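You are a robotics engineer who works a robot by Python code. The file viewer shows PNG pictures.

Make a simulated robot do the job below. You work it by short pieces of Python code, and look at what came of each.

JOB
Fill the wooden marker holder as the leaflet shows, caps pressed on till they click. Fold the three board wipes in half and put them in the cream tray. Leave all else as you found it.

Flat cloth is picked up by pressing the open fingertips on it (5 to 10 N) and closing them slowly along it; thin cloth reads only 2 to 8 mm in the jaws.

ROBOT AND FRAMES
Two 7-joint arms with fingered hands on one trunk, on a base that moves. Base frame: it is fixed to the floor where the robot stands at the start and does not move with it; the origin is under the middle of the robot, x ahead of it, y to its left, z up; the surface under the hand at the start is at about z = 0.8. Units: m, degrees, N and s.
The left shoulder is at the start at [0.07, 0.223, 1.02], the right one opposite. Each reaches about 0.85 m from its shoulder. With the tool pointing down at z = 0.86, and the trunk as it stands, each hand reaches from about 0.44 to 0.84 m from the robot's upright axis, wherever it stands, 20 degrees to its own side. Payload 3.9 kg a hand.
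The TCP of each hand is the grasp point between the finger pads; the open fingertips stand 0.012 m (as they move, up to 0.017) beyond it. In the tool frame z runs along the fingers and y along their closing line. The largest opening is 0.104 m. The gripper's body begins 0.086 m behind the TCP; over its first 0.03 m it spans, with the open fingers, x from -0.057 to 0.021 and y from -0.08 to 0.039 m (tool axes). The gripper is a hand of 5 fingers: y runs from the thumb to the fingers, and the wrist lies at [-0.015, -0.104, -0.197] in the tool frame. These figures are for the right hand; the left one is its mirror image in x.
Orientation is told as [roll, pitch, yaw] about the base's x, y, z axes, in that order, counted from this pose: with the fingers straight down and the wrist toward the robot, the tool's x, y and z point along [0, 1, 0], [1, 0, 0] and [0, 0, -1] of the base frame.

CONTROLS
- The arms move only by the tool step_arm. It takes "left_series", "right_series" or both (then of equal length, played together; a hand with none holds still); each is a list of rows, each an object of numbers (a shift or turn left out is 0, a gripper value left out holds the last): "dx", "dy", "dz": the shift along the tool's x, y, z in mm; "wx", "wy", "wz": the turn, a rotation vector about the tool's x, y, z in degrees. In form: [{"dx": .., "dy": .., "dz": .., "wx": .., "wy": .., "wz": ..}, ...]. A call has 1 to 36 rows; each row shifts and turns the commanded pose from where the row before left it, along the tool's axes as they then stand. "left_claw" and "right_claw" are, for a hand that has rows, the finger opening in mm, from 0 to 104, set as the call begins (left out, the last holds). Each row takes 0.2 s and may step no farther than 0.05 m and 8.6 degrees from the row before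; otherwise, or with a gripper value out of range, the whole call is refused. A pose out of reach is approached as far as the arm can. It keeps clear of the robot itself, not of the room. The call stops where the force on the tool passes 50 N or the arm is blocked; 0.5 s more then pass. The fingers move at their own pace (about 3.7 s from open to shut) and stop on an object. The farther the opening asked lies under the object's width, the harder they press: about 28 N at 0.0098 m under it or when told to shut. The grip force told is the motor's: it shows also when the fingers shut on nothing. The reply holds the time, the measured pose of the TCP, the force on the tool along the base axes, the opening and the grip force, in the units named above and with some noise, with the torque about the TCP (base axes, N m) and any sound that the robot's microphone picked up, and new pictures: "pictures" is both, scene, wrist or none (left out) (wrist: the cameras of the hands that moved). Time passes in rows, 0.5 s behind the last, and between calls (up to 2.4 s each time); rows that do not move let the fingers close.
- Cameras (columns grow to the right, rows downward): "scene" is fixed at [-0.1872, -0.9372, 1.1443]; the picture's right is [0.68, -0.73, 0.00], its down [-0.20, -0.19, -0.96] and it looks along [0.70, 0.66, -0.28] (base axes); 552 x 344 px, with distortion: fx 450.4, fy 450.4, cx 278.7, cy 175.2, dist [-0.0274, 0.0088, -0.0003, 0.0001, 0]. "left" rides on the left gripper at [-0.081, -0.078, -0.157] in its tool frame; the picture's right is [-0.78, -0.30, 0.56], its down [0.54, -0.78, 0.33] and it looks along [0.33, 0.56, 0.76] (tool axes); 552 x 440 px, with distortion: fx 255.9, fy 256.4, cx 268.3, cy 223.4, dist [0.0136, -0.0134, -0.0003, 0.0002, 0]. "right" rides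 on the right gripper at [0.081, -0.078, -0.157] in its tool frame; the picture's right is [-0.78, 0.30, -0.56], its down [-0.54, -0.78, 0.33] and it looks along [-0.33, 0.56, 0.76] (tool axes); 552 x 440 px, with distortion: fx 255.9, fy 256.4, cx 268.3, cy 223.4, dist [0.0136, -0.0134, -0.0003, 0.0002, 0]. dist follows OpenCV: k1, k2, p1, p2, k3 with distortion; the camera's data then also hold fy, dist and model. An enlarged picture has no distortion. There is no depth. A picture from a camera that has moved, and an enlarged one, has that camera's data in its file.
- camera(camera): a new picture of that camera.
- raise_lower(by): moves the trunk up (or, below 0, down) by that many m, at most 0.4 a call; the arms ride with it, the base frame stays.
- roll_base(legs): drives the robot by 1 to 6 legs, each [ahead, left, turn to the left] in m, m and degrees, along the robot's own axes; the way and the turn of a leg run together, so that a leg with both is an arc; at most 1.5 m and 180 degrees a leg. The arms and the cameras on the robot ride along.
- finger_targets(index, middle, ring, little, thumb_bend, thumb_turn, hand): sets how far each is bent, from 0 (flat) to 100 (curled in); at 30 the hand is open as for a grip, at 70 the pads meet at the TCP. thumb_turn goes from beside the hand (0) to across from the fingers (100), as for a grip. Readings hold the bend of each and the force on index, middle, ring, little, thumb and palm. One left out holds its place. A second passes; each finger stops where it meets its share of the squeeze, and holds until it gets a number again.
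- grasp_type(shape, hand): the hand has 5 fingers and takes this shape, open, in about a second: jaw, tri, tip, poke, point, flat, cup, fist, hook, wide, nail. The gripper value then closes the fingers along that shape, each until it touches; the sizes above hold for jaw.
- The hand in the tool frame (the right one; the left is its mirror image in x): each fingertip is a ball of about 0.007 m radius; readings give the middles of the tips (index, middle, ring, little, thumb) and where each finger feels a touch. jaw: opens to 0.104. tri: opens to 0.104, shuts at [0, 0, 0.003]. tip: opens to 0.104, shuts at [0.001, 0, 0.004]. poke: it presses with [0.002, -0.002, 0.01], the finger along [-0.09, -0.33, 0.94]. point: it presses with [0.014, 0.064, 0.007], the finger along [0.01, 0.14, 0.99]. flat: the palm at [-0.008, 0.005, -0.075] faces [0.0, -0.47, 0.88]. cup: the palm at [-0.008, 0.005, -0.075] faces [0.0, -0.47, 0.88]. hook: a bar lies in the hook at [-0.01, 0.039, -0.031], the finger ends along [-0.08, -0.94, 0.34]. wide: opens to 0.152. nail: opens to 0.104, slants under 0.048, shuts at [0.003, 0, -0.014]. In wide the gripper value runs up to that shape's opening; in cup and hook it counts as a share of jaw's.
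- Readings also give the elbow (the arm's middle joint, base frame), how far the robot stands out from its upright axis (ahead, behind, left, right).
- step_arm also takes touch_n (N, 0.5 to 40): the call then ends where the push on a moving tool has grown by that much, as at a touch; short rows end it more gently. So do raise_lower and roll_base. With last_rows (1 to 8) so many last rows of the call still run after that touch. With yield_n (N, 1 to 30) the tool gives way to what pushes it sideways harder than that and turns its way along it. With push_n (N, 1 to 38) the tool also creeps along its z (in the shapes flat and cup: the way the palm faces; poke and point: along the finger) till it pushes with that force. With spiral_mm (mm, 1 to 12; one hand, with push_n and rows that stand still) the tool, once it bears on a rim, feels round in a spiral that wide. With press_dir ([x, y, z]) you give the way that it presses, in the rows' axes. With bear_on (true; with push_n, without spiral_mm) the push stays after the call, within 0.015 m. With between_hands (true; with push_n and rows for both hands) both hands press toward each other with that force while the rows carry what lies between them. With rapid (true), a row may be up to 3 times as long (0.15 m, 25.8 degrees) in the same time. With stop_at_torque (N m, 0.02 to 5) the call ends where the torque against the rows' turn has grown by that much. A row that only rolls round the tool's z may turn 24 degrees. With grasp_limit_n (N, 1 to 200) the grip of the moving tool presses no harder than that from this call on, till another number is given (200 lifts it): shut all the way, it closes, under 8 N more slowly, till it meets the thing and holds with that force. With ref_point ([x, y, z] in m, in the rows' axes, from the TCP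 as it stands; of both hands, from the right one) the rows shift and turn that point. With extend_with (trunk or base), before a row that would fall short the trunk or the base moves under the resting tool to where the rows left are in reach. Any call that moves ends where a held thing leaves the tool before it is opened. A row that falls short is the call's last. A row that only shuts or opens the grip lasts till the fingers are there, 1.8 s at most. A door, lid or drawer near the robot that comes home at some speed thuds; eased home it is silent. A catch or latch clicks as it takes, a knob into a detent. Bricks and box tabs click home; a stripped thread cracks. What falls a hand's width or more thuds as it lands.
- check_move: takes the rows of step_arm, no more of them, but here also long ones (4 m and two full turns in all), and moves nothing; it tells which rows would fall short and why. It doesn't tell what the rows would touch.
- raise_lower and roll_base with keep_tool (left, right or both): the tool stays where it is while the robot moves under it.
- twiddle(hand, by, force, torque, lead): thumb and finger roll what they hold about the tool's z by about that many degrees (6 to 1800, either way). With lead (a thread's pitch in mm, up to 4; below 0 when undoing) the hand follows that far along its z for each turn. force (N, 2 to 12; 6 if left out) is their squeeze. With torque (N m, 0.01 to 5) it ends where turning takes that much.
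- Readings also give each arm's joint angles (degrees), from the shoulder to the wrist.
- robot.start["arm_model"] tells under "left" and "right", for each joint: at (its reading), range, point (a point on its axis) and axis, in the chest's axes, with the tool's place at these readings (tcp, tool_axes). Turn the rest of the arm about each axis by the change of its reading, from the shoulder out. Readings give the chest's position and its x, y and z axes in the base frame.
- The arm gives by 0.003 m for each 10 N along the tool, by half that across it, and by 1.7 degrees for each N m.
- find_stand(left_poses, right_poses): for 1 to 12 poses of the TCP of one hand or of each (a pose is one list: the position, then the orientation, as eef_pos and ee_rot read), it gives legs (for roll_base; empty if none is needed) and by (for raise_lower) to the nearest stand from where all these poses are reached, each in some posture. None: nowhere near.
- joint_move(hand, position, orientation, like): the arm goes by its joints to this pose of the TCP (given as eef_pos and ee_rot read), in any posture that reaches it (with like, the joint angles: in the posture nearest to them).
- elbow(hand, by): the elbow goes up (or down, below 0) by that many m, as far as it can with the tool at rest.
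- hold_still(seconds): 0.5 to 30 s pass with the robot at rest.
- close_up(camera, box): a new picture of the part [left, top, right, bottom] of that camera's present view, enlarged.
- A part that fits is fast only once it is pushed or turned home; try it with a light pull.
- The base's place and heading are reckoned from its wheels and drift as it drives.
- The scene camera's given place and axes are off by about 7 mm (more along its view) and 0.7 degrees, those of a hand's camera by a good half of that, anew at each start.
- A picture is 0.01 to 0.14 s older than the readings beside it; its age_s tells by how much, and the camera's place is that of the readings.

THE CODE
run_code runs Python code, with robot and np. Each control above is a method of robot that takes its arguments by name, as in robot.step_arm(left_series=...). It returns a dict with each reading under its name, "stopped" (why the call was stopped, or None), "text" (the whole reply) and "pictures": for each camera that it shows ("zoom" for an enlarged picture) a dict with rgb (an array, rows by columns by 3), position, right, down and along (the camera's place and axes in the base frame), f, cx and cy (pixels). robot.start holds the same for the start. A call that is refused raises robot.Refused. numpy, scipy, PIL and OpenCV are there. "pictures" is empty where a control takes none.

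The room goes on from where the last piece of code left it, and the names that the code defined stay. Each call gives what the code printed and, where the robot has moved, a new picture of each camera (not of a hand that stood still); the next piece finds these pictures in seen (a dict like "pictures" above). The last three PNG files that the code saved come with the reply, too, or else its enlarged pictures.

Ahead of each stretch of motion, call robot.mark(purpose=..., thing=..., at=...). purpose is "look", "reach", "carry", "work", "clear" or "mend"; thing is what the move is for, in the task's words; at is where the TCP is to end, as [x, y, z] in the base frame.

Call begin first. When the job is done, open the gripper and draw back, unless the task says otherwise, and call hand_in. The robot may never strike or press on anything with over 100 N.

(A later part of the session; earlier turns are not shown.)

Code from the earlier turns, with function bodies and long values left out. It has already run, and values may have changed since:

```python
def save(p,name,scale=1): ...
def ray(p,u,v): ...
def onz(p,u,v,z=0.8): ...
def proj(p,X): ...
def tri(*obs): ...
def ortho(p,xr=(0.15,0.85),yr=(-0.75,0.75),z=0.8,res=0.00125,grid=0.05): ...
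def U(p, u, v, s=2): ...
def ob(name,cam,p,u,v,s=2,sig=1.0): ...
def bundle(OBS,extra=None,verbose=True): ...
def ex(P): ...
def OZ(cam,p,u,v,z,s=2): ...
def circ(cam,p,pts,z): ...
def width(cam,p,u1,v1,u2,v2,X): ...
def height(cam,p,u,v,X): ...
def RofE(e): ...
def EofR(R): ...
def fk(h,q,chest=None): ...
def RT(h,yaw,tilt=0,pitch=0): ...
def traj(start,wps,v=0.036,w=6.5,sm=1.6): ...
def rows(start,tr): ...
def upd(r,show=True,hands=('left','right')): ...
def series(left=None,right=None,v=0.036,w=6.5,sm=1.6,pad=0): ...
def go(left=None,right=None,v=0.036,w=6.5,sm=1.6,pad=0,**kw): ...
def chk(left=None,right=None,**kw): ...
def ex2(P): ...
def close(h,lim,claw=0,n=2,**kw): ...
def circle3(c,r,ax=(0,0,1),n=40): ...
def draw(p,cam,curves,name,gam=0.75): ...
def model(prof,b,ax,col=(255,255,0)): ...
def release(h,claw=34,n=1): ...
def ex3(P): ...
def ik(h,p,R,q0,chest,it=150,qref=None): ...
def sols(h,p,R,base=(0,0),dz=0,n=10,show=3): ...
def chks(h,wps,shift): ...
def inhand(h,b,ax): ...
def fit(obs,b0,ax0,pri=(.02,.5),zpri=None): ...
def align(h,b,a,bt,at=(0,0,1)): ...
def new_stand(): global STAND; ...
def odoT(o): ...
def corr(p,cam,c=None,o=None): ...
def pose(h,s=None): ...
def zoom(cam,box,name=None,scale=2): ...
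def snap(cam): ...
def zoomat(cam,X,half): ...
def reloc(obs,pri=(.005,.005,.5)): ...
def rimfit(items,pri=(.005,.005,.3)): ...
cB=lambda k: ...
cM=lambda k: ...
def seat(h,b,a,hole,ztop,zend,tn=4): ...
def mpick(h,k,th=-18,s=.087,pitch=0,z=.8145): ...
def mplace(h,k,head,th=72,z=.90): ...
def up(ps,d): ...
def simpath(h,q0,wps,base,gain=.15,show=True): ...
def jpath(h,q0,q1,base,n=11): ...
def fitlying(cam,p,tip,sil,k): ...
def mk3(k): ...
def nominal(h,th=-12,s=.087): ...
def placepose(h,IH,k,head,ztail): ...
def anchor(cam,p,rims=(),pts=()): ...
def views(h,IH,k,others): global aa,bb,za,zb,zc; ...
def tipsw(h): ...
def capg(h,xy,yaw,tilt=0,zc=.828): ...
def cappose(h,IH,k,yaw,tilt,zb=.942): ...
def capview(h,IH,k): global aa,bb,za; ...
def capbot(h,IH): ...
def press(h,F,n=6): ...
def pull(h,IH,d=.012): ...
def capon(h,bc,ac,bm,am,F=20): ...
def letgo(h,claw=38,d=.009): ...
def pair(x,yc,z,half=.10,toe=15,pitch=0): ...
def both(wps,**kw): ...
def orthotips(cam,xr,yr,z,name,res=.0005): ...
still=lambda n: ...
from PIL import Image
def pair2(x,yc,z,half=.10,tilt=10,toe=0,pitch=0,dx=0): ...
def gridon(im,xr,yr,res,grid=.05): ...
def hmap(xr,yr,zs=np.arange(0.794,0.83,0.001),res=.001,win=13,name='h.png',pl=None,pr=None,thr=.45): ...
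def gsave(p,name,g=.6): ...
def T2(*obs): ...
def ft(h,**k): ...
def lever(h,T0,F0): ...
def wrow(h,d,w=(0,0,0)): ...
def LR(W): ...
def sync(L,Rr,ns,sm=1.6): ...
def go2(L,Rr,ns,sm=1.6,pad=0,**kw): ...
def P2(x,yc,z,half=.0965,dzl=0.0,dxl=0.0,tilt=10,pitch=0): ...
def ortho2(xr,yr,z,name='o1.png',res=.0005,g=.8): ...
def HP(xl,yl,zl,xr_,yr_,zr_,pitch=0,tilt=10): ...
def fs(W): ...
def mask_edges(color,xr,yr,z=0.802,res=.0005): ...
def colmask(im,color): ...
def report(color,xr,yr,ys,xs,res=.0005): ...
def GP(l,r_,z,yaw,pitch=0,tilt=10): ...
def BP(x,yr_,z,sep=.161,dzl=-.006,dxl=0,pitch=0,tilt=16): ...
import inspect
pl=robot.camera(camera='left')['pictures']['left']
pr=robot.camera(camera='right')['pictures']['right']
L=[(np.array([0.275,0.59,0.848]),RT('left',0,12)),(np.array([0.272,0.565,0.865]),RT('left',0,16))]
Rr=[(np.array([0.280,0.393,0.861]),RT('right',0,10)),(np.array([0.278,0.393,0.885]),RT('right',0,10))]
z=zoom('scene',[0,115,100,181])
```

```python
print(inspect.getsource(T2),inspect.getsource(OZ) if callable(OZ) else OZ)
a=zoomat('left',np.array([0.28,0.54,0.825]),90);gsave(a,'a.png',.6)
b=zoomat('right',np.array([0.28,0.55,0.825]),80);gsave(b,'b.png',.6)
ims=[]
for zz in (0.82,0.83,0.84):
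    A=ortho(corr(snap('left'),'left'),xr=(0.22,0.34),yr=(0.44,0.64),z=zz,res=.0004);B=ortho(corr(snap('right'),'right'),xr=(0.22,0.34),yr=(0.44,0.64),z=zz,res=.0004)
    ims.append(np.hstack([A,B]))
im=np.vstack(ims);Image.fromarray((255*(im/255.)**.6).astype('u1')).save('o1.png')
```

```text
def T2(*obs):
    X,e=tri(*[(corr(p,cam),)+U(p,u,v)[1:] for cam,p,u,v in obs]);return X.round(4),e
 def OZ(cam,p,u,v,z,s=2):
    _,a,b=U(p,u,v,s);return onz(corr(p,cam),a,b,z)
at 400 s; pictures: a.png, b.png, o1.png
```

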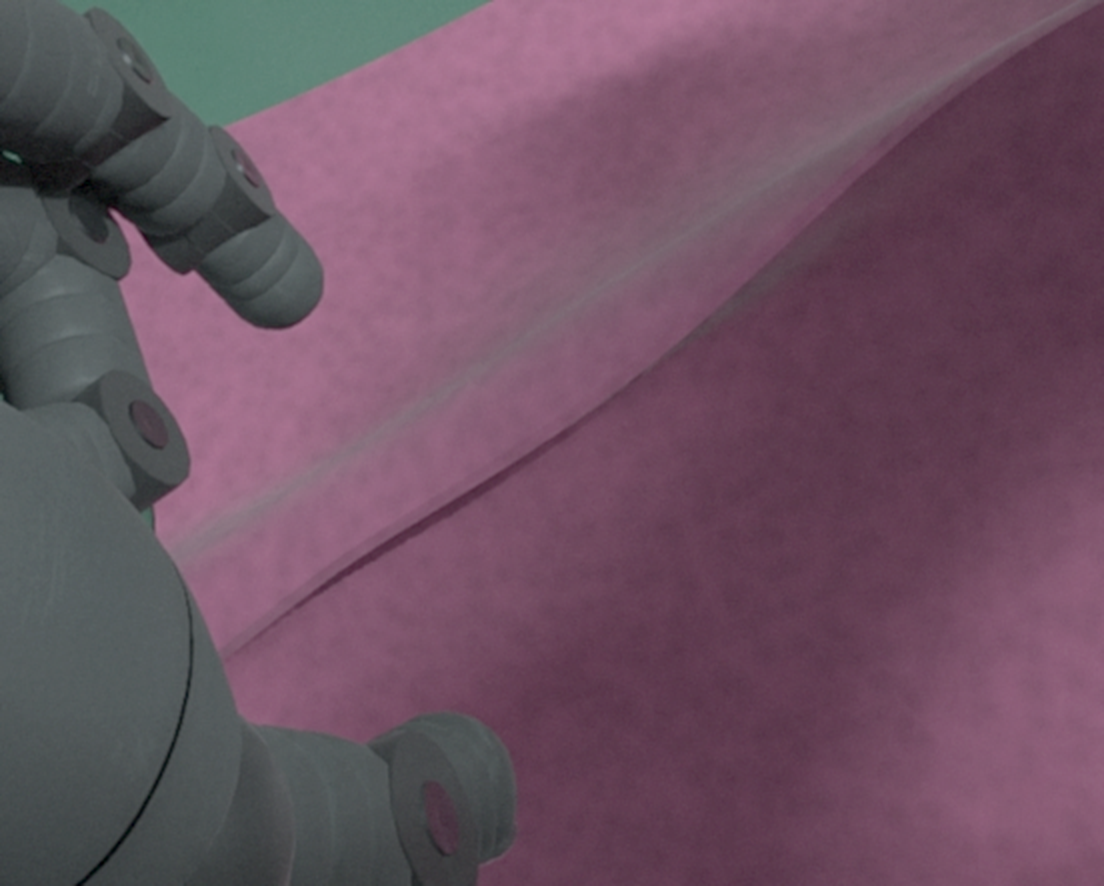

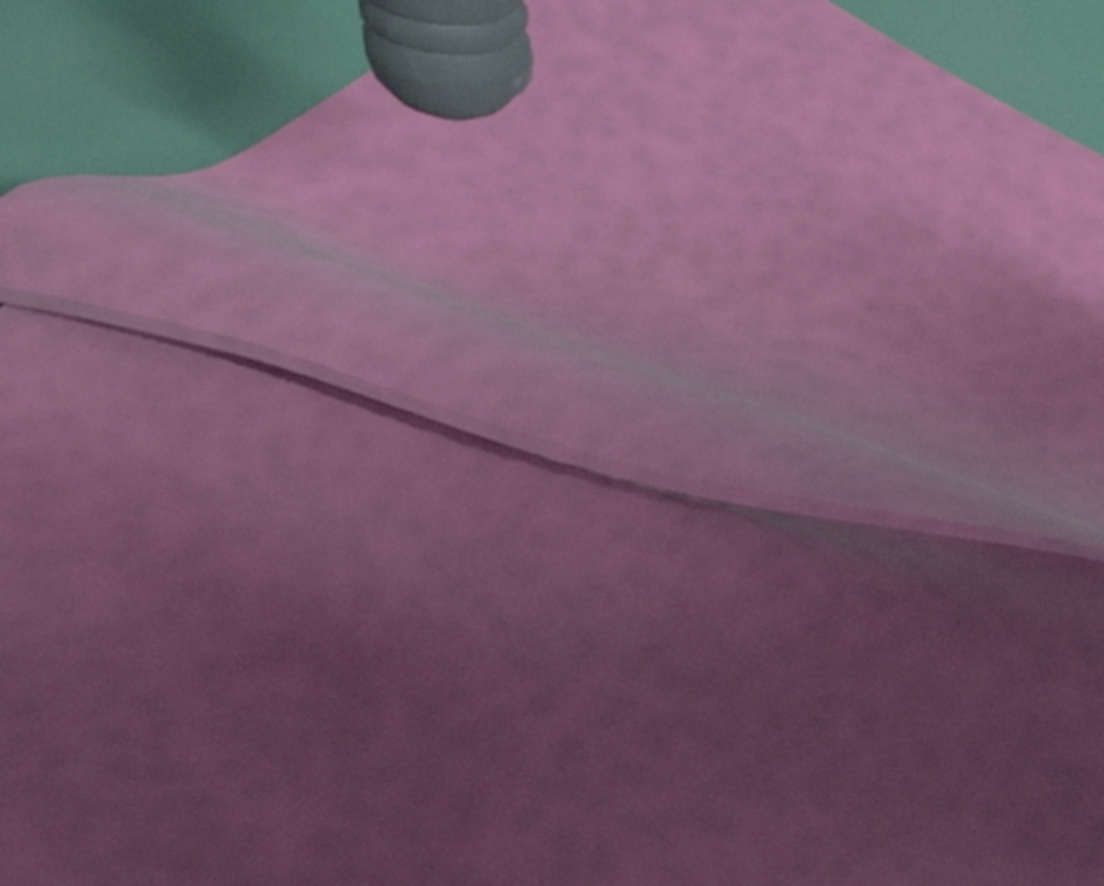

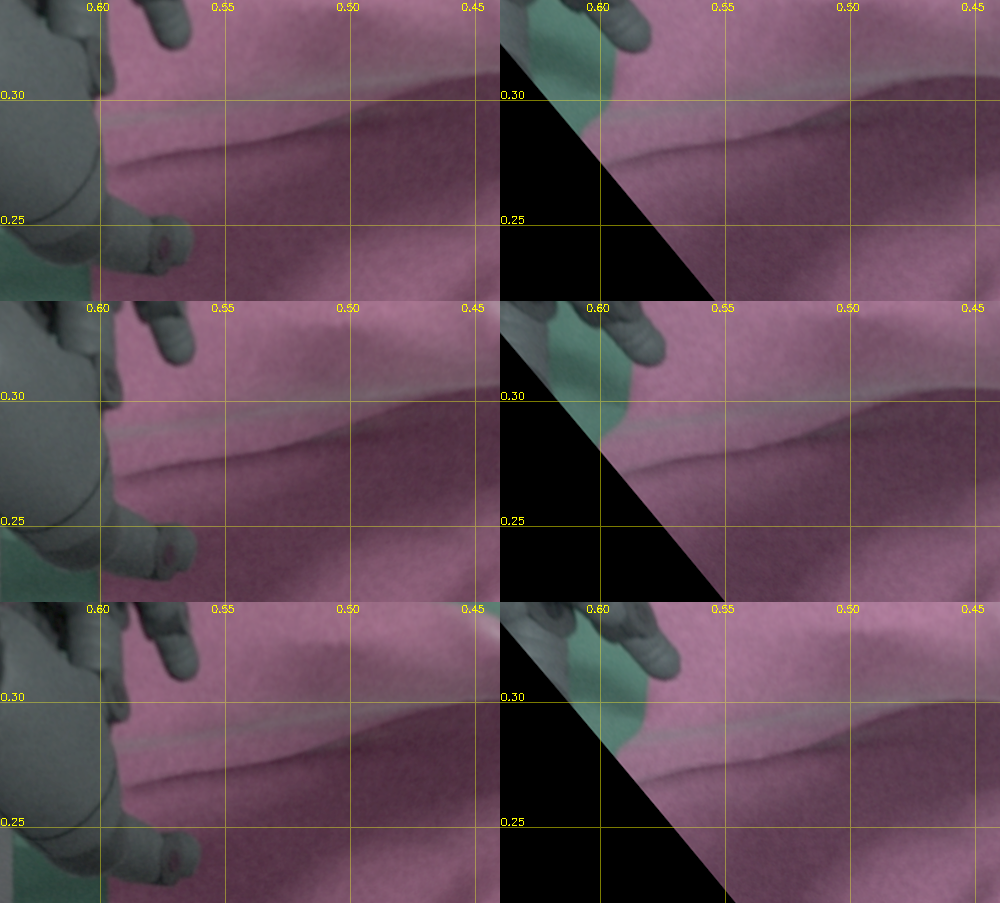

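```python
z=zoom('scene',[5,128,55,159]);gsave(z,'b.png',.6)
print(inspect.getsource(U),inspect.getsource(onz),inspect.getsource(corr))
c=corr(z,'scene')
for X in [(0.27,0.605,0.82),(0.27,0.605,0.803),(0.28,0.55,0.83),(0.28,0.55,0.84),(0.285,0.5,0.85),(0.2775,0.395,0.882)]:
    print(X,proj(c,np.array(X))*2)
print(tipsw('left'),tipsw('right'))
for t in tipsw('left'): print(proj(c,np.array(t))*2)
```

```text
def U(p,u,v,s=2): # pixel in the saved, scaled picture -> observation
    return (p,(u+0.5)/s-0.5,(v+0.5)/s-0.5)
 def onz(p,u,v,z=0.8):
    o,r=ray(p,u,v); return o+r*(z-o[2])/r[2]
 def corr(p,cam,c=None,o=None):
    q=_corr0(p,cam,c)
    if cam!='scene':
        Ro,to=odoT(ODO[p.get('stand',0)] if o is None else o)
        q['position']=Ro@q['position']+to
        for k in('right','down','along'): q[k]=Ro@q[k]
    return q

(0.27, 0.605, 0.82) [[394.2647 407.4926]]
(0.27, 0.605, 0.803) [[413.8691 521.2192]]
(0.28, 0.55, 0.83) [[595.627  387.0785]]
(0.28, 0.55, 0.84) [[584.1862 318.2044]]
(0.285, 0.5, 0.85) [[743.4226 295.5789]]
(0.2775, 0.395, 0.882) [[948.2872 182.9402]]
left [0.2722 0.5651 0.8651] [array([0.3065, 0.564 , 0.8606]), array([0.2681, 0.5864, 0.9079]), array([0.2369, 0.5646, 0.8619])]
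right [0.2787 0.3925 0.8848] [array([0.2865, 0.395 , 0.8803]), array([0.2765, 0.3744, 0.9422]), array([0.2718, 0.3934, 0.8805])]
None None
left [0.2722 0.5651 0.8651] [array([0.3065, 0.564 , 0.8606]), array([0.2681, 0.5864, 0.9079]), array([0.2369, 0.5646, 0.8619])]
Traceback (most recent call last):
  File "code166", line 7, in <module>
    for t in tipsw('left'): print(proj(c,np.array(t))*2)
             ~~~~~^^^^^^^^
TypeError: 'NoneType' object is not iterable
at 403 s; pictures: b.png
```

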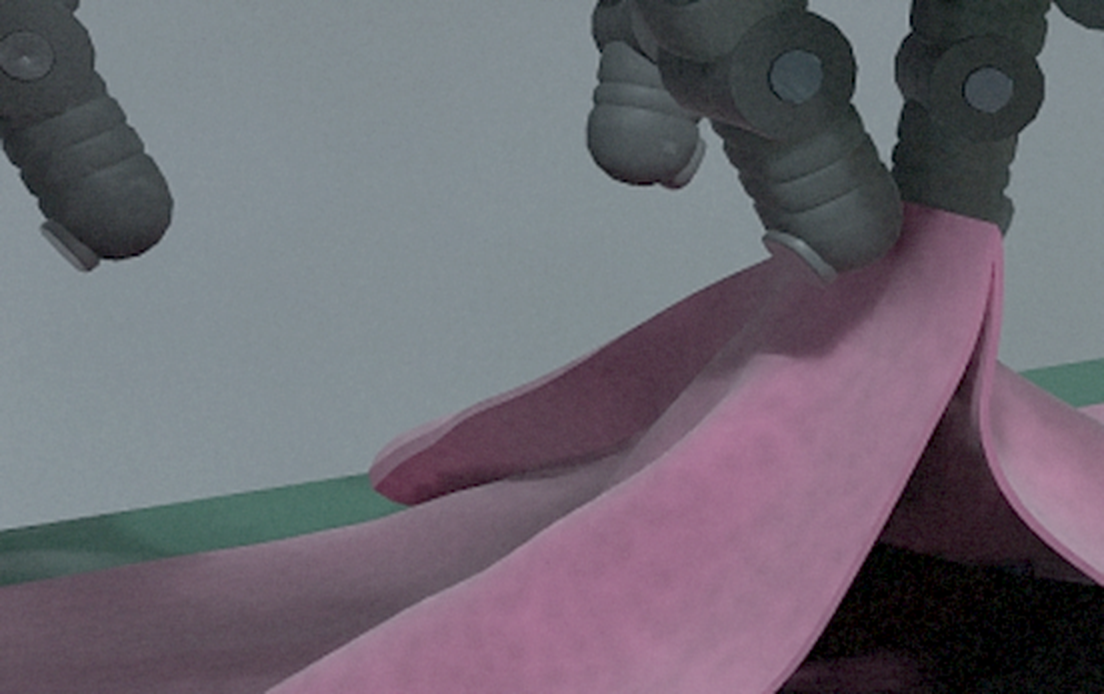

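```python
known=[((0.2369,0.5646,0.8619),(120,205)),((0.3065,.564,.8606),(643,130)),((0.2718,0.3934,0.8805),(845,215)),((0.2865,0.395,0.8803),(957,205))]
offs=[np.array(uv)-proj(c,np.array(X))[0]*2 for X,uv in known];print(np.round(offs))
off=np.mean(offs,0)
sl=np.array([(370,475),(400,452),(450,420),(520,385),(580,355),(640,322),(700,290),(770,258)],float)-off
# lip in left zoom 'a'
al=[(225,658),(300,600),(420,520),(560,432),(700,320),(830,200),(950,95)]
ca=corr(a,'left')
for u,v in al:
    best=None
    for zz in np.arange(0.803,0.88,0.0005):
        X=OZ('left',a,u,v,zz);q=proj(c,X)[0]*2
        # distance to the scene lip polyline
        d=min(np.linalg.norm(q-(sl[i]+np.clip(np.dot(q-sl[i],sl[i+1]-sl[i])/np.dot(sl[i+1]-sl[i],sl[i+1]-sl[i]),0,1)*(sl[i+1]-sl[i]))) for i in range(len(sl)-1))
        if best is None or d<best[0]: best=(d,X.round(4),(q+off).round())
    print(best)
```

```text
[[-68.   7.]
 [-79.  -4.]
 [-64.  12.]
 [-65.  20.]]
(np.float64(1.3656174632805718), array([0.2753, 0.599 , 0.813 ]), array([388., 463.]))
(np.float64(0.03668054938059017), array([0.2765, 0.5836, 0.8195]), array([427., 435.]))
(np.float64(1.639507300374419), array([0.2773, 0.5616, 0.827 ]), array([480., 407.]))
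(np.float64(1.2484876128191367), array([0.2775, 0.538 , 0.835 ]), array([533., 377.]))
(np.float64(1.2615016267191548), array([0.2803, 0.5149, 0.8435]), array([606., 339.]))
(np.float64(2.0504697159402636), array([0.2843, 0.4941, 0.852 ]), array([682., 297.]))
(np.float64(1.7173843856808868), array([0.2874, 0.4763, 0.8585]), array([748., 266.]))
at 403 s; pictures: none, as the robot has not moved
```

```python
import cv2
def sweep(xr,yr,zs,res=.0004,win=31,hl=100,hr=100,ctr=None):
    ctr=np.array([np.mean(xr),np.mean(yr),np.mean(zs)]) if ctr is None else ctr
    A=corr(zoomat('left',ctr,hl),'left');B=corr(zoomat('right',ctr,hr),'right')
    xs=np.arange(xr[1],xr[0],-res);ys=np.arange(yr[1],yr[0],-res)
    XX,YY=np.meshgrid(xs,ys,indexing='ij')
    def hp(p):
        g=np.log(p['rgb'].astype('f4').mean(2)+5);return cv2.GaussianBlur(g,(0,0),1.0)-cv2.GaussianBlur(g,(0,0),5)
    ga,gb=hp(A),hp(B);S=[]
    for zz in zs:
        P=np.stack([XX,YY,np.full_like(XX,zz)],-1).reshape(-1,3)
        ua=proj(A,P).reshape(XX.shape+(2,)).astype('f4');ub=proj(B,P).reshape(XX.shape+(2,)).astype('f4')
        ia=cv2.remap(ga,ua[...,0],ua[...,1],cv2.INTER_LINEAR);ib=cv2.remap(gb,ub[...,0],ub[...,1],cv2.INTER_LINEAR)
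        ia=np.clip(ia,-.03,.03);ib=np.clip(ib,-.03,.03)
        f=lambda m:cv2.GaussianBlur(m,(0,0),win/4)
        S.append(f(ia*ib)/np.sqrt(f(ia*ia)*f(ib*ib)+1e-12))
    S=np.array(S);return xs,ys,S
zs=np.arange(0.796,0.865,0.0005)
xs,ys,S=sweep((0.17,0.38),(0.48,0.58),zs,hl=130,hr=130)
import PIL.ImageDraw as D
ims=[]
for y in (0.56,0.54,0.52,0.50):
    j=np.argmin(abs(ys-y));sl_=S[::-1,::-1,j]
    im=Image.fromarray((np.clip(sl_,0,.8)/.8*255).astype('u1')).resize((1050,int(len(zs)*2.5))).convert('RGB');d=D.Draw(im)
    for x in np.arange(0.18,0.38,0.02): u=(x-0.17)*5000;d.line([u,0,u,6],fill='yellow');d.text((u,6),'%.2f'%x,fill='yellow')
    for zz in np.arange(0.80,0.865,0.01): v=(zs[-1]-zz)*5000;d.line([0,v,8,v],fill='red');d.text((10,v-5),'%.2f'%zz,fill='red')
    ims.append(np.array(im))
    print(y,[(round(xs[i],3),round(zs[S[:,i,j].argmax()],4),round(float(S[:,i,j].max()),2)) for i in range(len(xs)-1,0,-25)])
Image.fromarray(np.vstack(ims)).save('a.png')
```

```text
0.56 [(np.float64(0.17), np.float64(0.796), 0.0), (np.float64(0.18), np.float64(0.796), 0.0), (np.float64(0.19), np.float64(0.7965), 0.0), (np.float64(0.2), np.float64(0.7975), 0.03), (np.float64(0.21), np.float64(0.811), 0.01), (np.float64(0.22), np.float64(0.8205), 0.09), (np.float64(0.23), np.float64(0.8305), 0.14), (np.float64(0.24), np.float64(0.8455), 0.27), (np.float64(0.25), np.float64(0.8445), 0.29), (np.float64(0.26), np.float64(0.864), 0.66), (np.float64(0.27), np.float64(0.828), 0.42), (np.float64(0.28), np.float64(0.7965), 0.44), (np.float64(0.29), np.float64(0.8135), 0.6), (np.float64(0.3), np.float64(0.8165), 0.59), (np.float64(0.31), np.float64(0.8565), 0.59), (np.float64(0.32), np.float64(0.7985), 0.5), (np.float64(0.33), np.float64(0.7965), 0.48), (np.float64(0.34), np.float64(0.8305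), 0.33), (np.float64(0.35), np.float64(0.7965), 0.36), (np.float64(0.36), np.float64(0.7975), 0.6), (np.float64(0.37), np.float64(0.798), 0.75)]
0.54 [(np.float64(0.17), np.float64(0.796), 0.0), (np.float64(0.18), np.float64(0.796), 0.0), (np.float64(0.19), np.float64(0.7985), 0.16), (np.float64(0.2), np.float64(0.7985), 0.13), (np.float64(0.21), np.float64(0.8005), 0.25), (np.float64(0.22), np.float64(0.837), 0.35), (np.float64(0.23), np.float64(0.828), 0.25), (np.float64(0.24), np.float64(0.8305), 0.16), (np.float64(0.25), np.float64(0.839), 0.23), (np.float64(0.26), np.float64(0.8555), 0.21), (np.float64(0.27), np.float64(0.8005), 0.27), (np.float64(0.28), np.float64(0.841), 0.31), (np.float64(0.29), np.float64(0.819), 0.4), (np.float64(0.3), np.float64(0.823), 0.27), (np.float64(0.31), np.float64(0.831), 0.22), (np.float64(0.32), np.float64(0.8105), 0.19), (np.float64(0.33), np.float64(0.8015), 0.51), (np.float64(0.34), np.float64(0.7975), 0.58), (np.float64(0.35), np.float64(0.797), 0.68), (np.float64(0.36), np.float64(0.7975), 0.58), (np.float64(0.37), np.float64(0.797), 0.73)]
0.52 [(np.float64(0.17), np.float64(0.796), 0.0), (np.float64(0.18), np.float64(0.796), 0.0), (np.float64(0.19), np.float64(0.8365), 0.24), (np.float64(0.2), np.float64(0.833), 0.28), (np.float64(0.21), np.float64(0.8345), 0.14), (np.float64(0.22), np.float64(0.855), 0.22), (np.float64(0.23), np.float64(0.8615), 0.2), (np.float64(0.24), np.float64(0.86), 0.24), (np.float64(0.25), np.float64(0.843), 0.11), (np.float64(0.26), np.float64(0.863), 0.18), (np.float64(0.27), np.float64(0.8645), 0.53), (np.float64(0.28), np.float64(0.8515), 0.55), (np.float64(0.29), np.float64(0.839), 0.48), (np.float64(0.3), np.float64(0.813), 0.37), (np.float64(0.31), np.float64(0.8145), 0.35), (np.float64(0.32),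 np.float64(0.8595), 0.24), (np.float64(0.33), np.float64(0.819), 0.37), (np.float64(0.34), np.float64(0.7995), 0.52), (np.float64(0.35), np.float64(0.797), 0.54), (np.float64(0.36), np.float64(0.798), 0.65), (np.float64(0.37), np.float64(0.8005), 0.64)]
0.5 [(np.float64(0.17), np.float64(0.796), 0.0), (np.float64(0.18), np.float64(0.796), 0.0), (np.float64(0.19), np.float64(0.8635), 0.01), (np.float64(0.2), np.float64(0.8645), 0.23), (np.float64(0.21), np.float64(0.799), 0.19), (np.float64(0.22), np.float64(0.8245), 0.24), (np.float64(0.23), np.float64(0.804), 0.58), (np.float64(0.24), np.float64(0.805), 0.31), (np.float64(0.25), np.float64(0.8225), 0.32), (np.float64(0.26), np.float64(0.8645), 0.35), (np.float64(0.27), np.float64(0.82), 0.46), (np.float64(0.28), np.float64(0.863), 0.66), (np.float64(0.29), np.float64(0.815), 0.57), (np.float64(0.3), np.float64(0.796), 0.5), (np.float64(0.31), np.float64(0.851), 0.43), (np.float64(0.32), np.float64(0.835), 0.44), (np.float64(0.33), np.float64(0.8185), 0.53), (np.float64(0.34), np.float64(0.8015), 0.72), (np.float64(0.35), np.float64(0.797), 0.65), (np.float64(0.36), np.float64(0.798), 0.79), (np.float64(0.37), np.float64(0.7995), 0.77)]
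at 405 s; pictures: a.png
```

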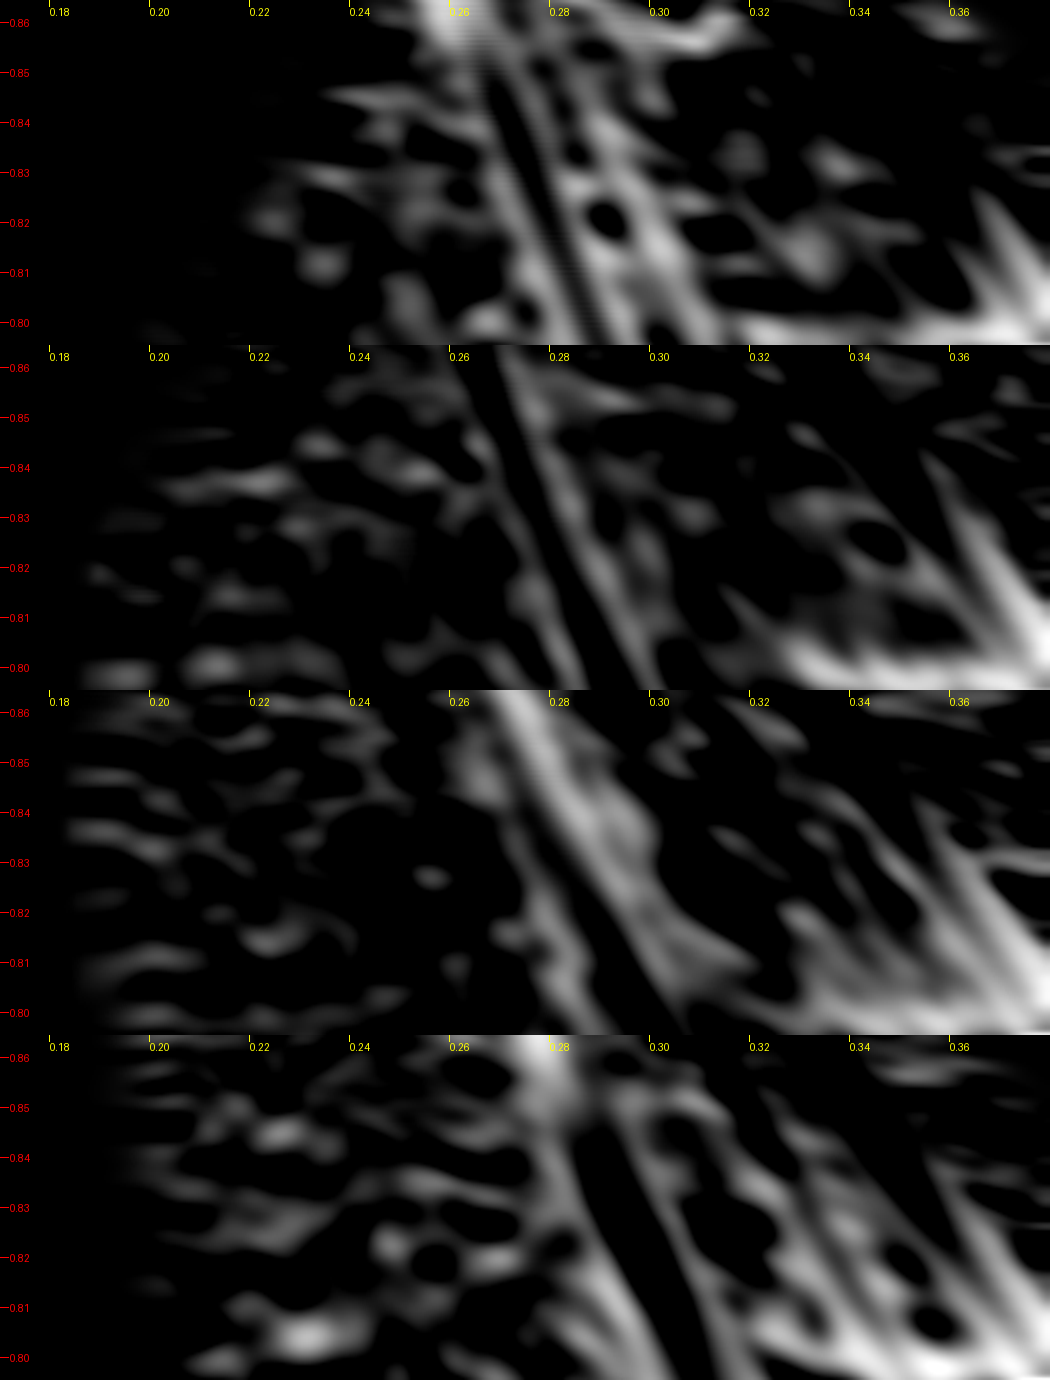

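```python
ctr=np.array([0.27,0.53,0.815])
A=corr(zoomat('left',ctr,115),'left');B=corr(zoomat('right',ctr,115),'right')
def hp(p):
    g=np.log(p['rgb'].astype('f4').mean(2)+5);return cv2.GaussianBlur(g,(0,0),1.2)-cv2.GaussianBlur(g,(0,0),4)
ga,gb=hp(A),hp(B)
def patchm(x,y,hw=.008,hy=.014,res=.0005,sl_x=(0,),sl_y=(0,)):
    u=np.arange(-hw,hw+1e-9,res);v=np.arange(-hy,hy+1e-9,res);UU,VV=np.meshgrid(u,v,indexing='ij');best=(0,)
    for sx in sl_x:
      for sy in sl_y:
        for zz in np.arange(0.794,0.84,0.001):
            P=np.stack([x+UU,y+VV,zz+sx*UU+sy*VV],-1).reshape(-1,3)
            ua=proj(A,P).reshape(UU.shape+(2,)).astype('f4');ia=np.clip(cv2.remap(ga,ua[...,0],ua[...,1],cv2.INTER_LINEAR),-.02,.02);ia-=ia.mean()
            for dx in np.arange(-.001,.0041,.0005):
                ub=proj(B,P+[dx,0,0]).reshape(UU.shape+(2,)).astype('f4');ib=np.clip(cv2.remap(gb,ub[...,0],ub[...,1],cv2.INTER_LINEAR),-.02,.02);ib-=ib.mean()
                s=float((ia*ib).sum()/np.sqrt((ia*ia).sum()*(ib*ib).sum()+1e-12))
                if s>best[0]:best=(round(s,2),round(float(zz),4),round(float(dx),4),sx,sy)
    return best
for y in (0.535,):
    for x in (0.21,0.225,0.24,0.25,0.26,0.27): print(x,y,patchm(x,y,sl_x=(0,.2,.4,.7),sl_y=(0,-.15)))
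    for x in (0.31,0.32,0.33,0.345,0.36): print(x,y,patchm(x,y,sl_x=(0,-.2,-.4,-.7),sl_y=(0,-.15)))
```

```text
0.21 0.535 (0.71, 0.8, 0.002, 0, 0)
0.225 0.535 (0.73, 0.8, 0.002, 0, 0)
0.24 0.535 (0.71, 0.802, 0.002, 0, 0)
0.25 0.535 (0.74, 0.804, 0.002, 0.2, -0.15)
0.26 0.535 (0.77, 0.807, 0.002, 0.4, -0.15)
0.27 0.535 (0.78, 0.813, 0.002, 0.7, -0.15)
0.31 0.535 (0.7, 0.808, 0.0015, -0.7, -0.15)
0.32 0.535 (0.83, 0.802, 0.0015, -0.4, -0.15)
0.33 0.535 (0.91, 0.799, 0.0015, -0.2, 0)
0.345 0.535 (0.89, 0.799, 0.0015, 0, 0)
0.36 0.535 (0.94, 0.799, 0.0015, 0, 0)
at 405 s; pictures: 716_zoom.png, 718_zoom.png
```

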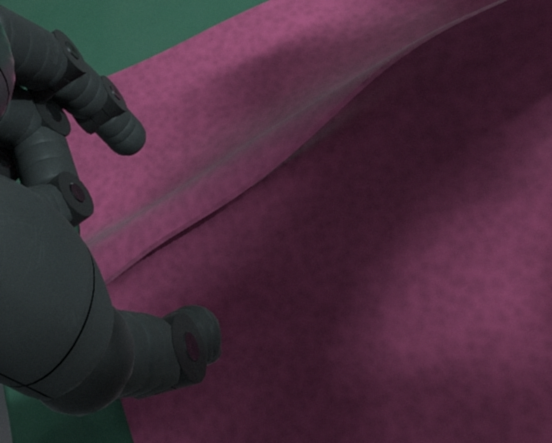

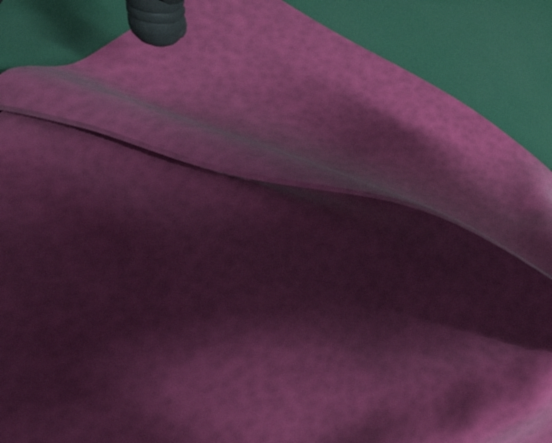

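```python
Lp=[(np.array([0.273,0.545,0.848]),RT('left',0,16,9)),(np.array([0.2755,0.538,0.8245]),RT('left',0,16,14))]
print(chk(left=Lp))
robot.mark(purpose='reach',thing='pink board wipe',at=[0.2755,0.538,0.8245])
r=go(left=[(Lp[0][0],Lp[0][1]),(Lp[1][0],Lp[1][1],0.012)],left_claw=46,pad=1)
tipsw('left')
z=zoom('scene',[5,128,55,159]);gsave(z,'b.png',.6)
a=zoomat('right',np.array([0.28,0.53,0.825]),70);gsave(a,'a.png',.6)
```

```text
rows 4
every row is in reach
left fingertips at the last pose, as now bent (base frame): [[0.308, 0.541, 0.829], [0.259, 0.561, 0.865], [0.254, 0.579, 0.868], [0.251, 0.591, 0.871], [0.241, 0.537, 0.814]]
{'stopped': None, 'text': 'every row is in reach\nleft fingertips at the last pose, as now bent (base frame): [[0.308, 0.541, 0.829], [0.259, 0.561, 0.865], [0.254, 0.579, 0.868], [0.251, 0.591, 0.871], [0.241, 0.537, 0.814]]', 'every row is in reach': '', 'left fingertips at the last pose, as now bent (base frame)': [[0.308, 0.541, 0.829], [0.259, 0.561, 0.865], [0.254, 0.579, 0.868], [0.251, 0.591, 0.871], [0.241, 0.537, 0.814]], 'pictures': {}}
t 406.4 stopped: None base [-0.2401, 0.2951, -0.4] chest [-0.2654, 0.2964, 1.2335]
  left [0.2736, 0.5401, 0.8242] [-16.7, -13.5, 4.3] F [-0.8, -0.1, -0.4] T [-0.01, -0.11, 0.02] w 0.0453 g 0.0 ff [0.1, 0.0, 0.1, 0.1, 0.1, 0.1] 
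     q [36.5, 56.0, -65.6, 99.5, 11.7, -33.2, 80.7] el [-0.101, 0.778, 1.078]
  extra {"left joints allow a turn about the tool's z of": [320.0, -150.0]}
left [0.2747 0.5377 0.8242] [array([0.3042, 0.5377, 0.8273]), array([0.259 , 0.5585, 0.8645]), array([0.2449, 0.5349, 0.8136])]
at 407 s; pictures: scene, left, b.png, a.png
```

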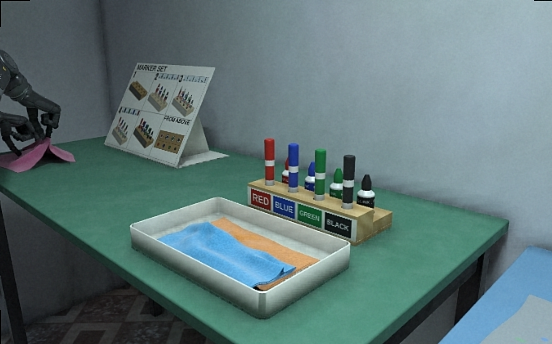

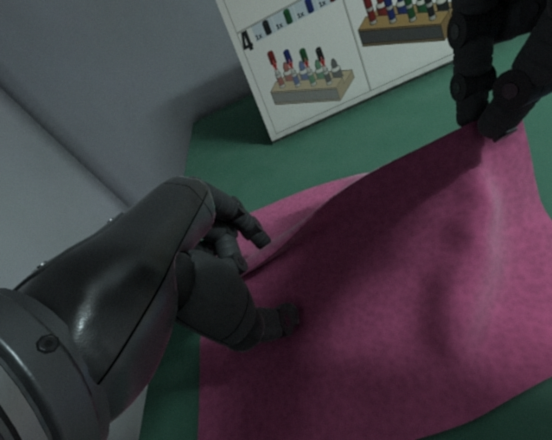

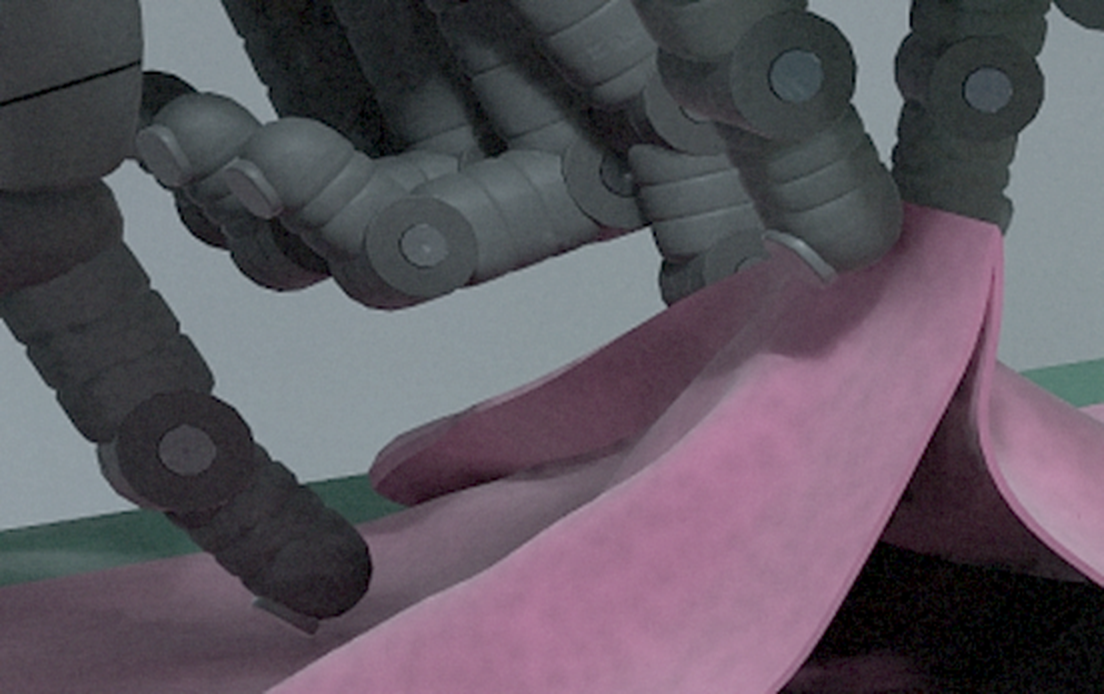

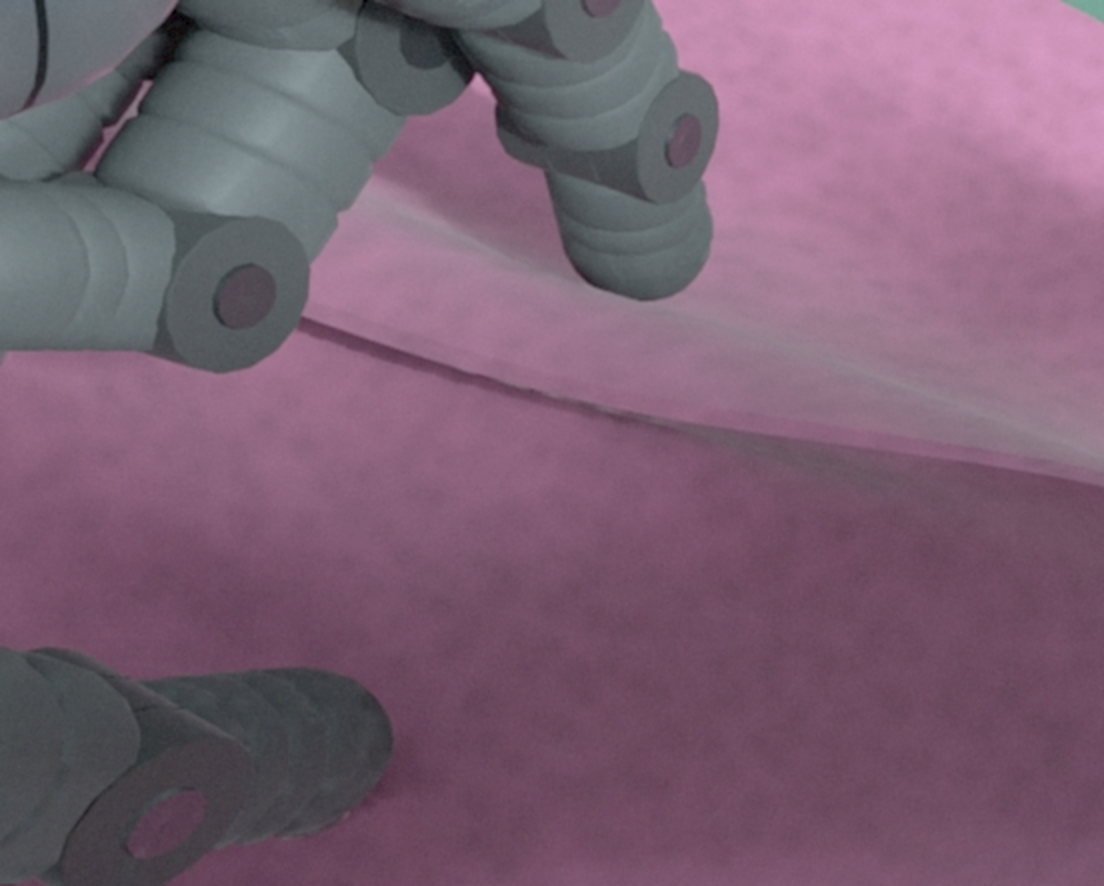

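```python
robot.mark(purpose='work',thing='pink board wipe',at=[0.2755,0.538,0.8245])
r=close('left',8,n=4)
z=zoom('scene',[5,128,55,159]);gsave(z,'b.png',.6)
a=zoomat('right',np.array([0.28,0.53,0.825]),70);gsave(a,'a.png',.6)
report('pink',(0.10,0.44),(0.33,0.67),[0.45,0.5,0.535,0.56,0.59],[0.2,0.35])
gsave(z,'b.png',.6);gsave(a,'a.png',.6);ortho2((0.10,0.44),(0.30,0.70),0.803)
```

```text
t 410.7 stopped: None base [-0.2401, 0.2951, -0.4] chest [-0.2654, 0.2964, 1.2335]
  left [0.2736, 0.54, 0.8242] [-16.7, -13.4, 4.3] F [-1.4, 0.2, -0.2] T [-0.01, -0.12, 0.03] w 0.0 g 7.7 ff [0.0, 0.0, 0.0, 0.1, 0.1, 0.0] 
     q [36.5, 56.0, -65.6, 99.5, 11.8, -33.2, 80.7] el [-0.101, 0.778, 1.078]
  extra {'left_mean force': [-0.93, 0.04, -0.25], 'right_mean force': [0.35, -0.23, -0.33], "left joints allow a turn about the tool's z of": [320.0, -150.0]}
   tips [[-0.0016, 0.0063, 0.0052], [0.0088, -0.0033, -0.0585], [0.0251, -0.0059, -0.0651], [0.0371, -0.0058, -0.0698], [-0.0017, -0.0064, 0.0036]] [67.0, 100.0, 100.0, 100.0, 70.0, 100.0]
left y 0.45 far 0.3670 near 0.1720
left y 0.5 far 0.3710 near 0.1705
left y 0.535 far 0.3690 near 0.1770
left y 0.56 far 0.3185 near 0.1815
left y 0.59 far 0.3530 near 0.1870
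left x 0.2 left 0.6070 right 0.4010
left x 0.35 left 0.5940 right 0.3300
right y 0.45 far 0.3695 near 0.1735
right y 0.5 far 0.3730 near 0.1695
right y 0.535 far 0.3715 near 0.1865
right y 0.56 far 0.3710 near 0.2180
right y 0.59 far 0.3720 near 0.3355
right x 0.2 left 0.5455 right 0.3655
right x 0.35 left 0.6010 right 0.3960
scene y 0.45 far 0.3585 near 0.1645
scene y 0.5 far 0.3610 near 0.1705
scene y 0.535 far 0.3590 near 0.1810
scene y 0.56 far 0.3600 near 0.1875
scene y 0.59 far 0.3635 near 0.1960
scene x 0.2 left 0.6030 right 0.3690
scene x 0.35 left 0.6700 right 0.4220
at 413 s; pictures: scene, left, b.png, a.png, o1.png
```

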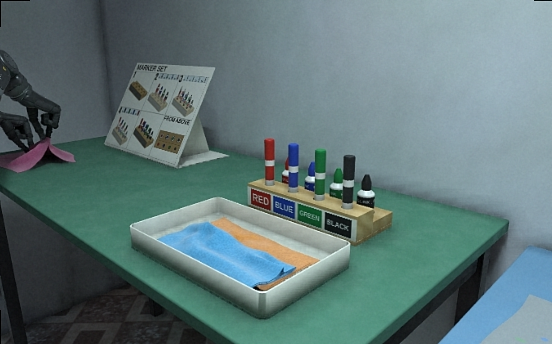

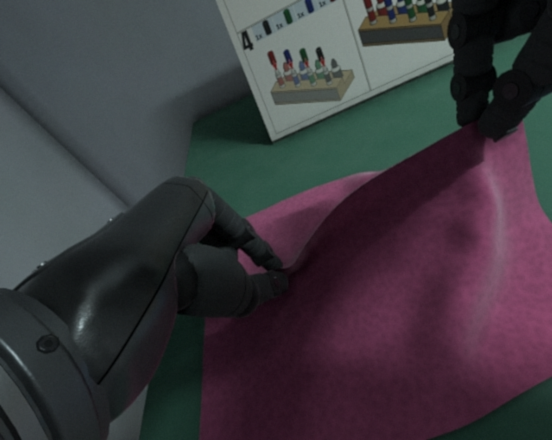

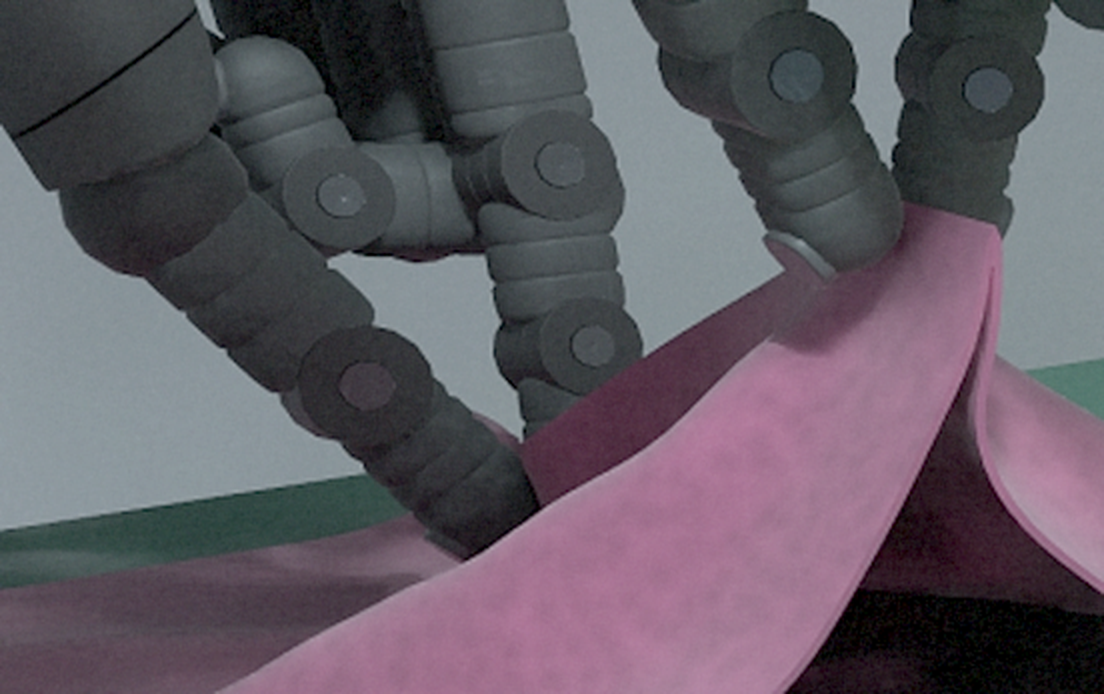

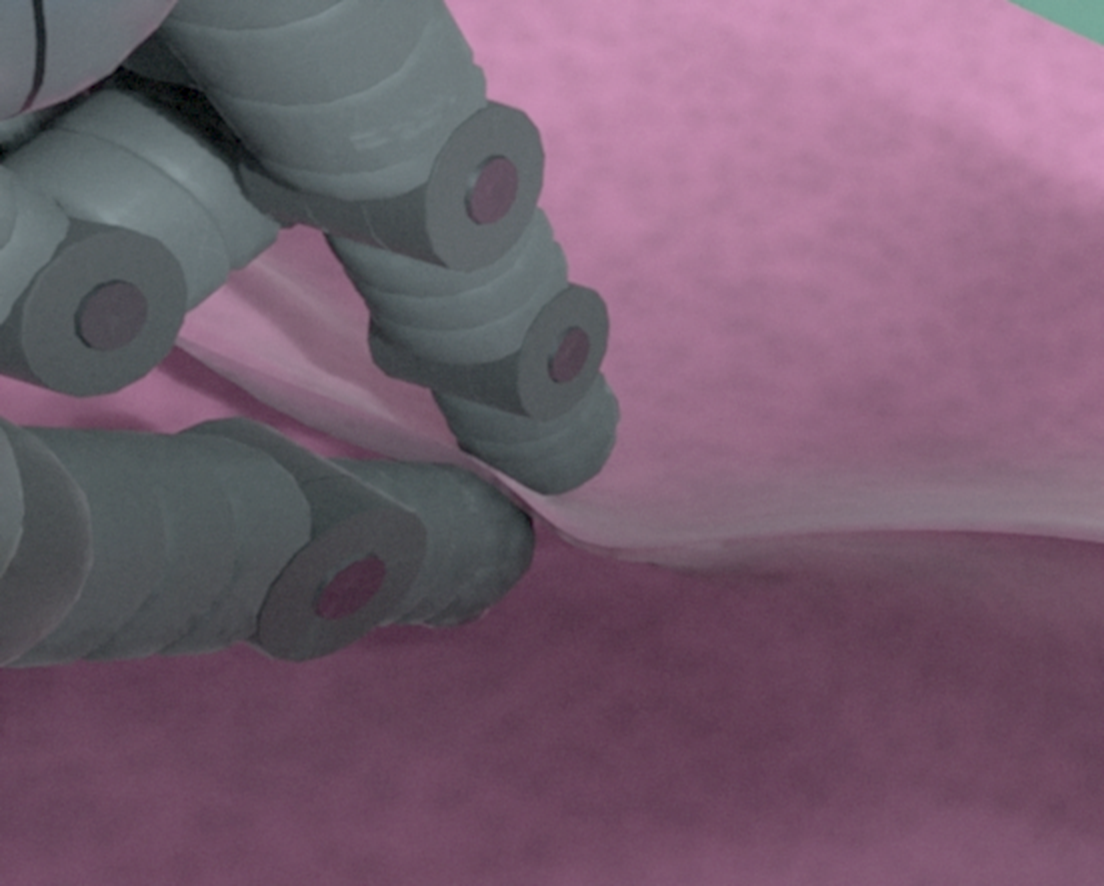

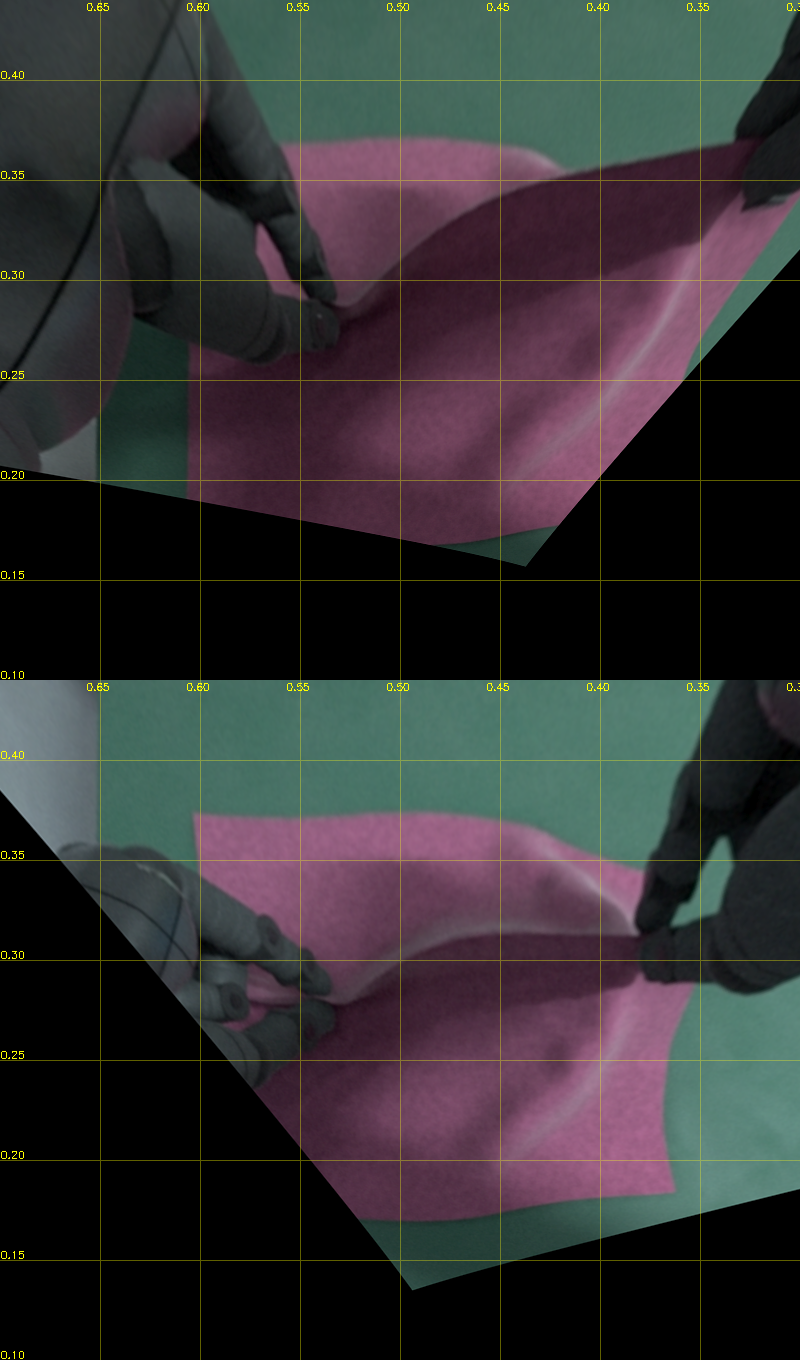

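```python
robot.mark(purpose='work',thing='pink board wipe',at=[0.277,0.546,0.885])
r=go(left=[(np.array([0.2755,0.542,0.853]),RT('left',0,16,8),0.009),(np.array([0.277,0.546,0.884]),RT('left',0,16,0),0.011)],pad=1)
tipsw('left')
z=zoom('scene',[0,115,100,181])
a=zoomat('right',np.array([0.28,0.53,0.875]),70)
report('pink',(0.10,0.44),(0.33,0.67),[0.40,0.45,0.5,0.535,0.56,0.59],[0.2,0.34])
gsave(z,'b.png',.6);gsave(a,'a.png',.6);ortho2((0.10,0.44),(0.30,0.70),0.803)
```

```text
t 414.9 stopped: None base [-0.2402, 0.2951, -0.4] chest [-0.2651, 0.2965, 1.2335]
  left [0.2762, 0.5478, 0.8846] [-15.9, 0.1, 0.1] F [-0.5, -0.2, -0.7] T [-0.01, -0.09, 0.02] w 0.0 g 8.4 ff [0.1, 0.0, 0.0, 0.0, 0.0, 0.1] 
     q [56.6, 59.4, -74.5, 99.3, 52.2, -42.6, 54.8] el [-0.069, 0.788, 1.136]
  extra {"left joints allow a turn about the tool's z of": [20.0, -160.0]}
left [0.2773 0.5454 0.8846] [array([0.2836, 0.5425, 0.88  ]), array([0.2734, 0.5704, 0.9395]), array([0.2704, 0.5441, 0.8809])]
left y 0.4 far 0.3265 near 0.1930
left y 0.45 far 0.3335 near 0.1900
left y 0.5 far 0.3430 near 0.1820
left y 0.535 far 0.3470 near 0.1800
left y 0.56 far 0.2855 near 0.1820
left y 0.59 far 0.2820 near 0.1820
left x 0.2 left 0.6135 right 0.3700
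left x 0.34 left 0.5495 right 0.4860
right y 0.4 far 0.3240 near 0.1945
right y 0.45 far 0.3335 near 0.1915
right y 0.5 far 0.3440 near 0.1840
right y 0.535 far 0.3485 near 0.1865
right y 0.56 far 0.3185 near 0.2180
right y 0.59 far 0.3165 near 0.2535
right x 0.2 left 0.5455 right 0.3700
right x 0.34 left 0.5535 right 0.4795
scene y 0.4 far 0.3150 near 0.1870
scene y 0.45 far 0.3240 near 0.1850
scene y 0.5 far 0.3335 near 0.1750
scene y 0.535 far 0.3380 near 0.1805
scene y 0.56 far 0.3435 near 0.1875
scene y 0.59 far 0.3475 near 0.1960
scene x 0.2 left 0.6030 right 0.3705
scene x 0.34 left 0.6700 right 0.5445
at 420 s; pictures: scene, left, b.png, a.png, o1.png
```

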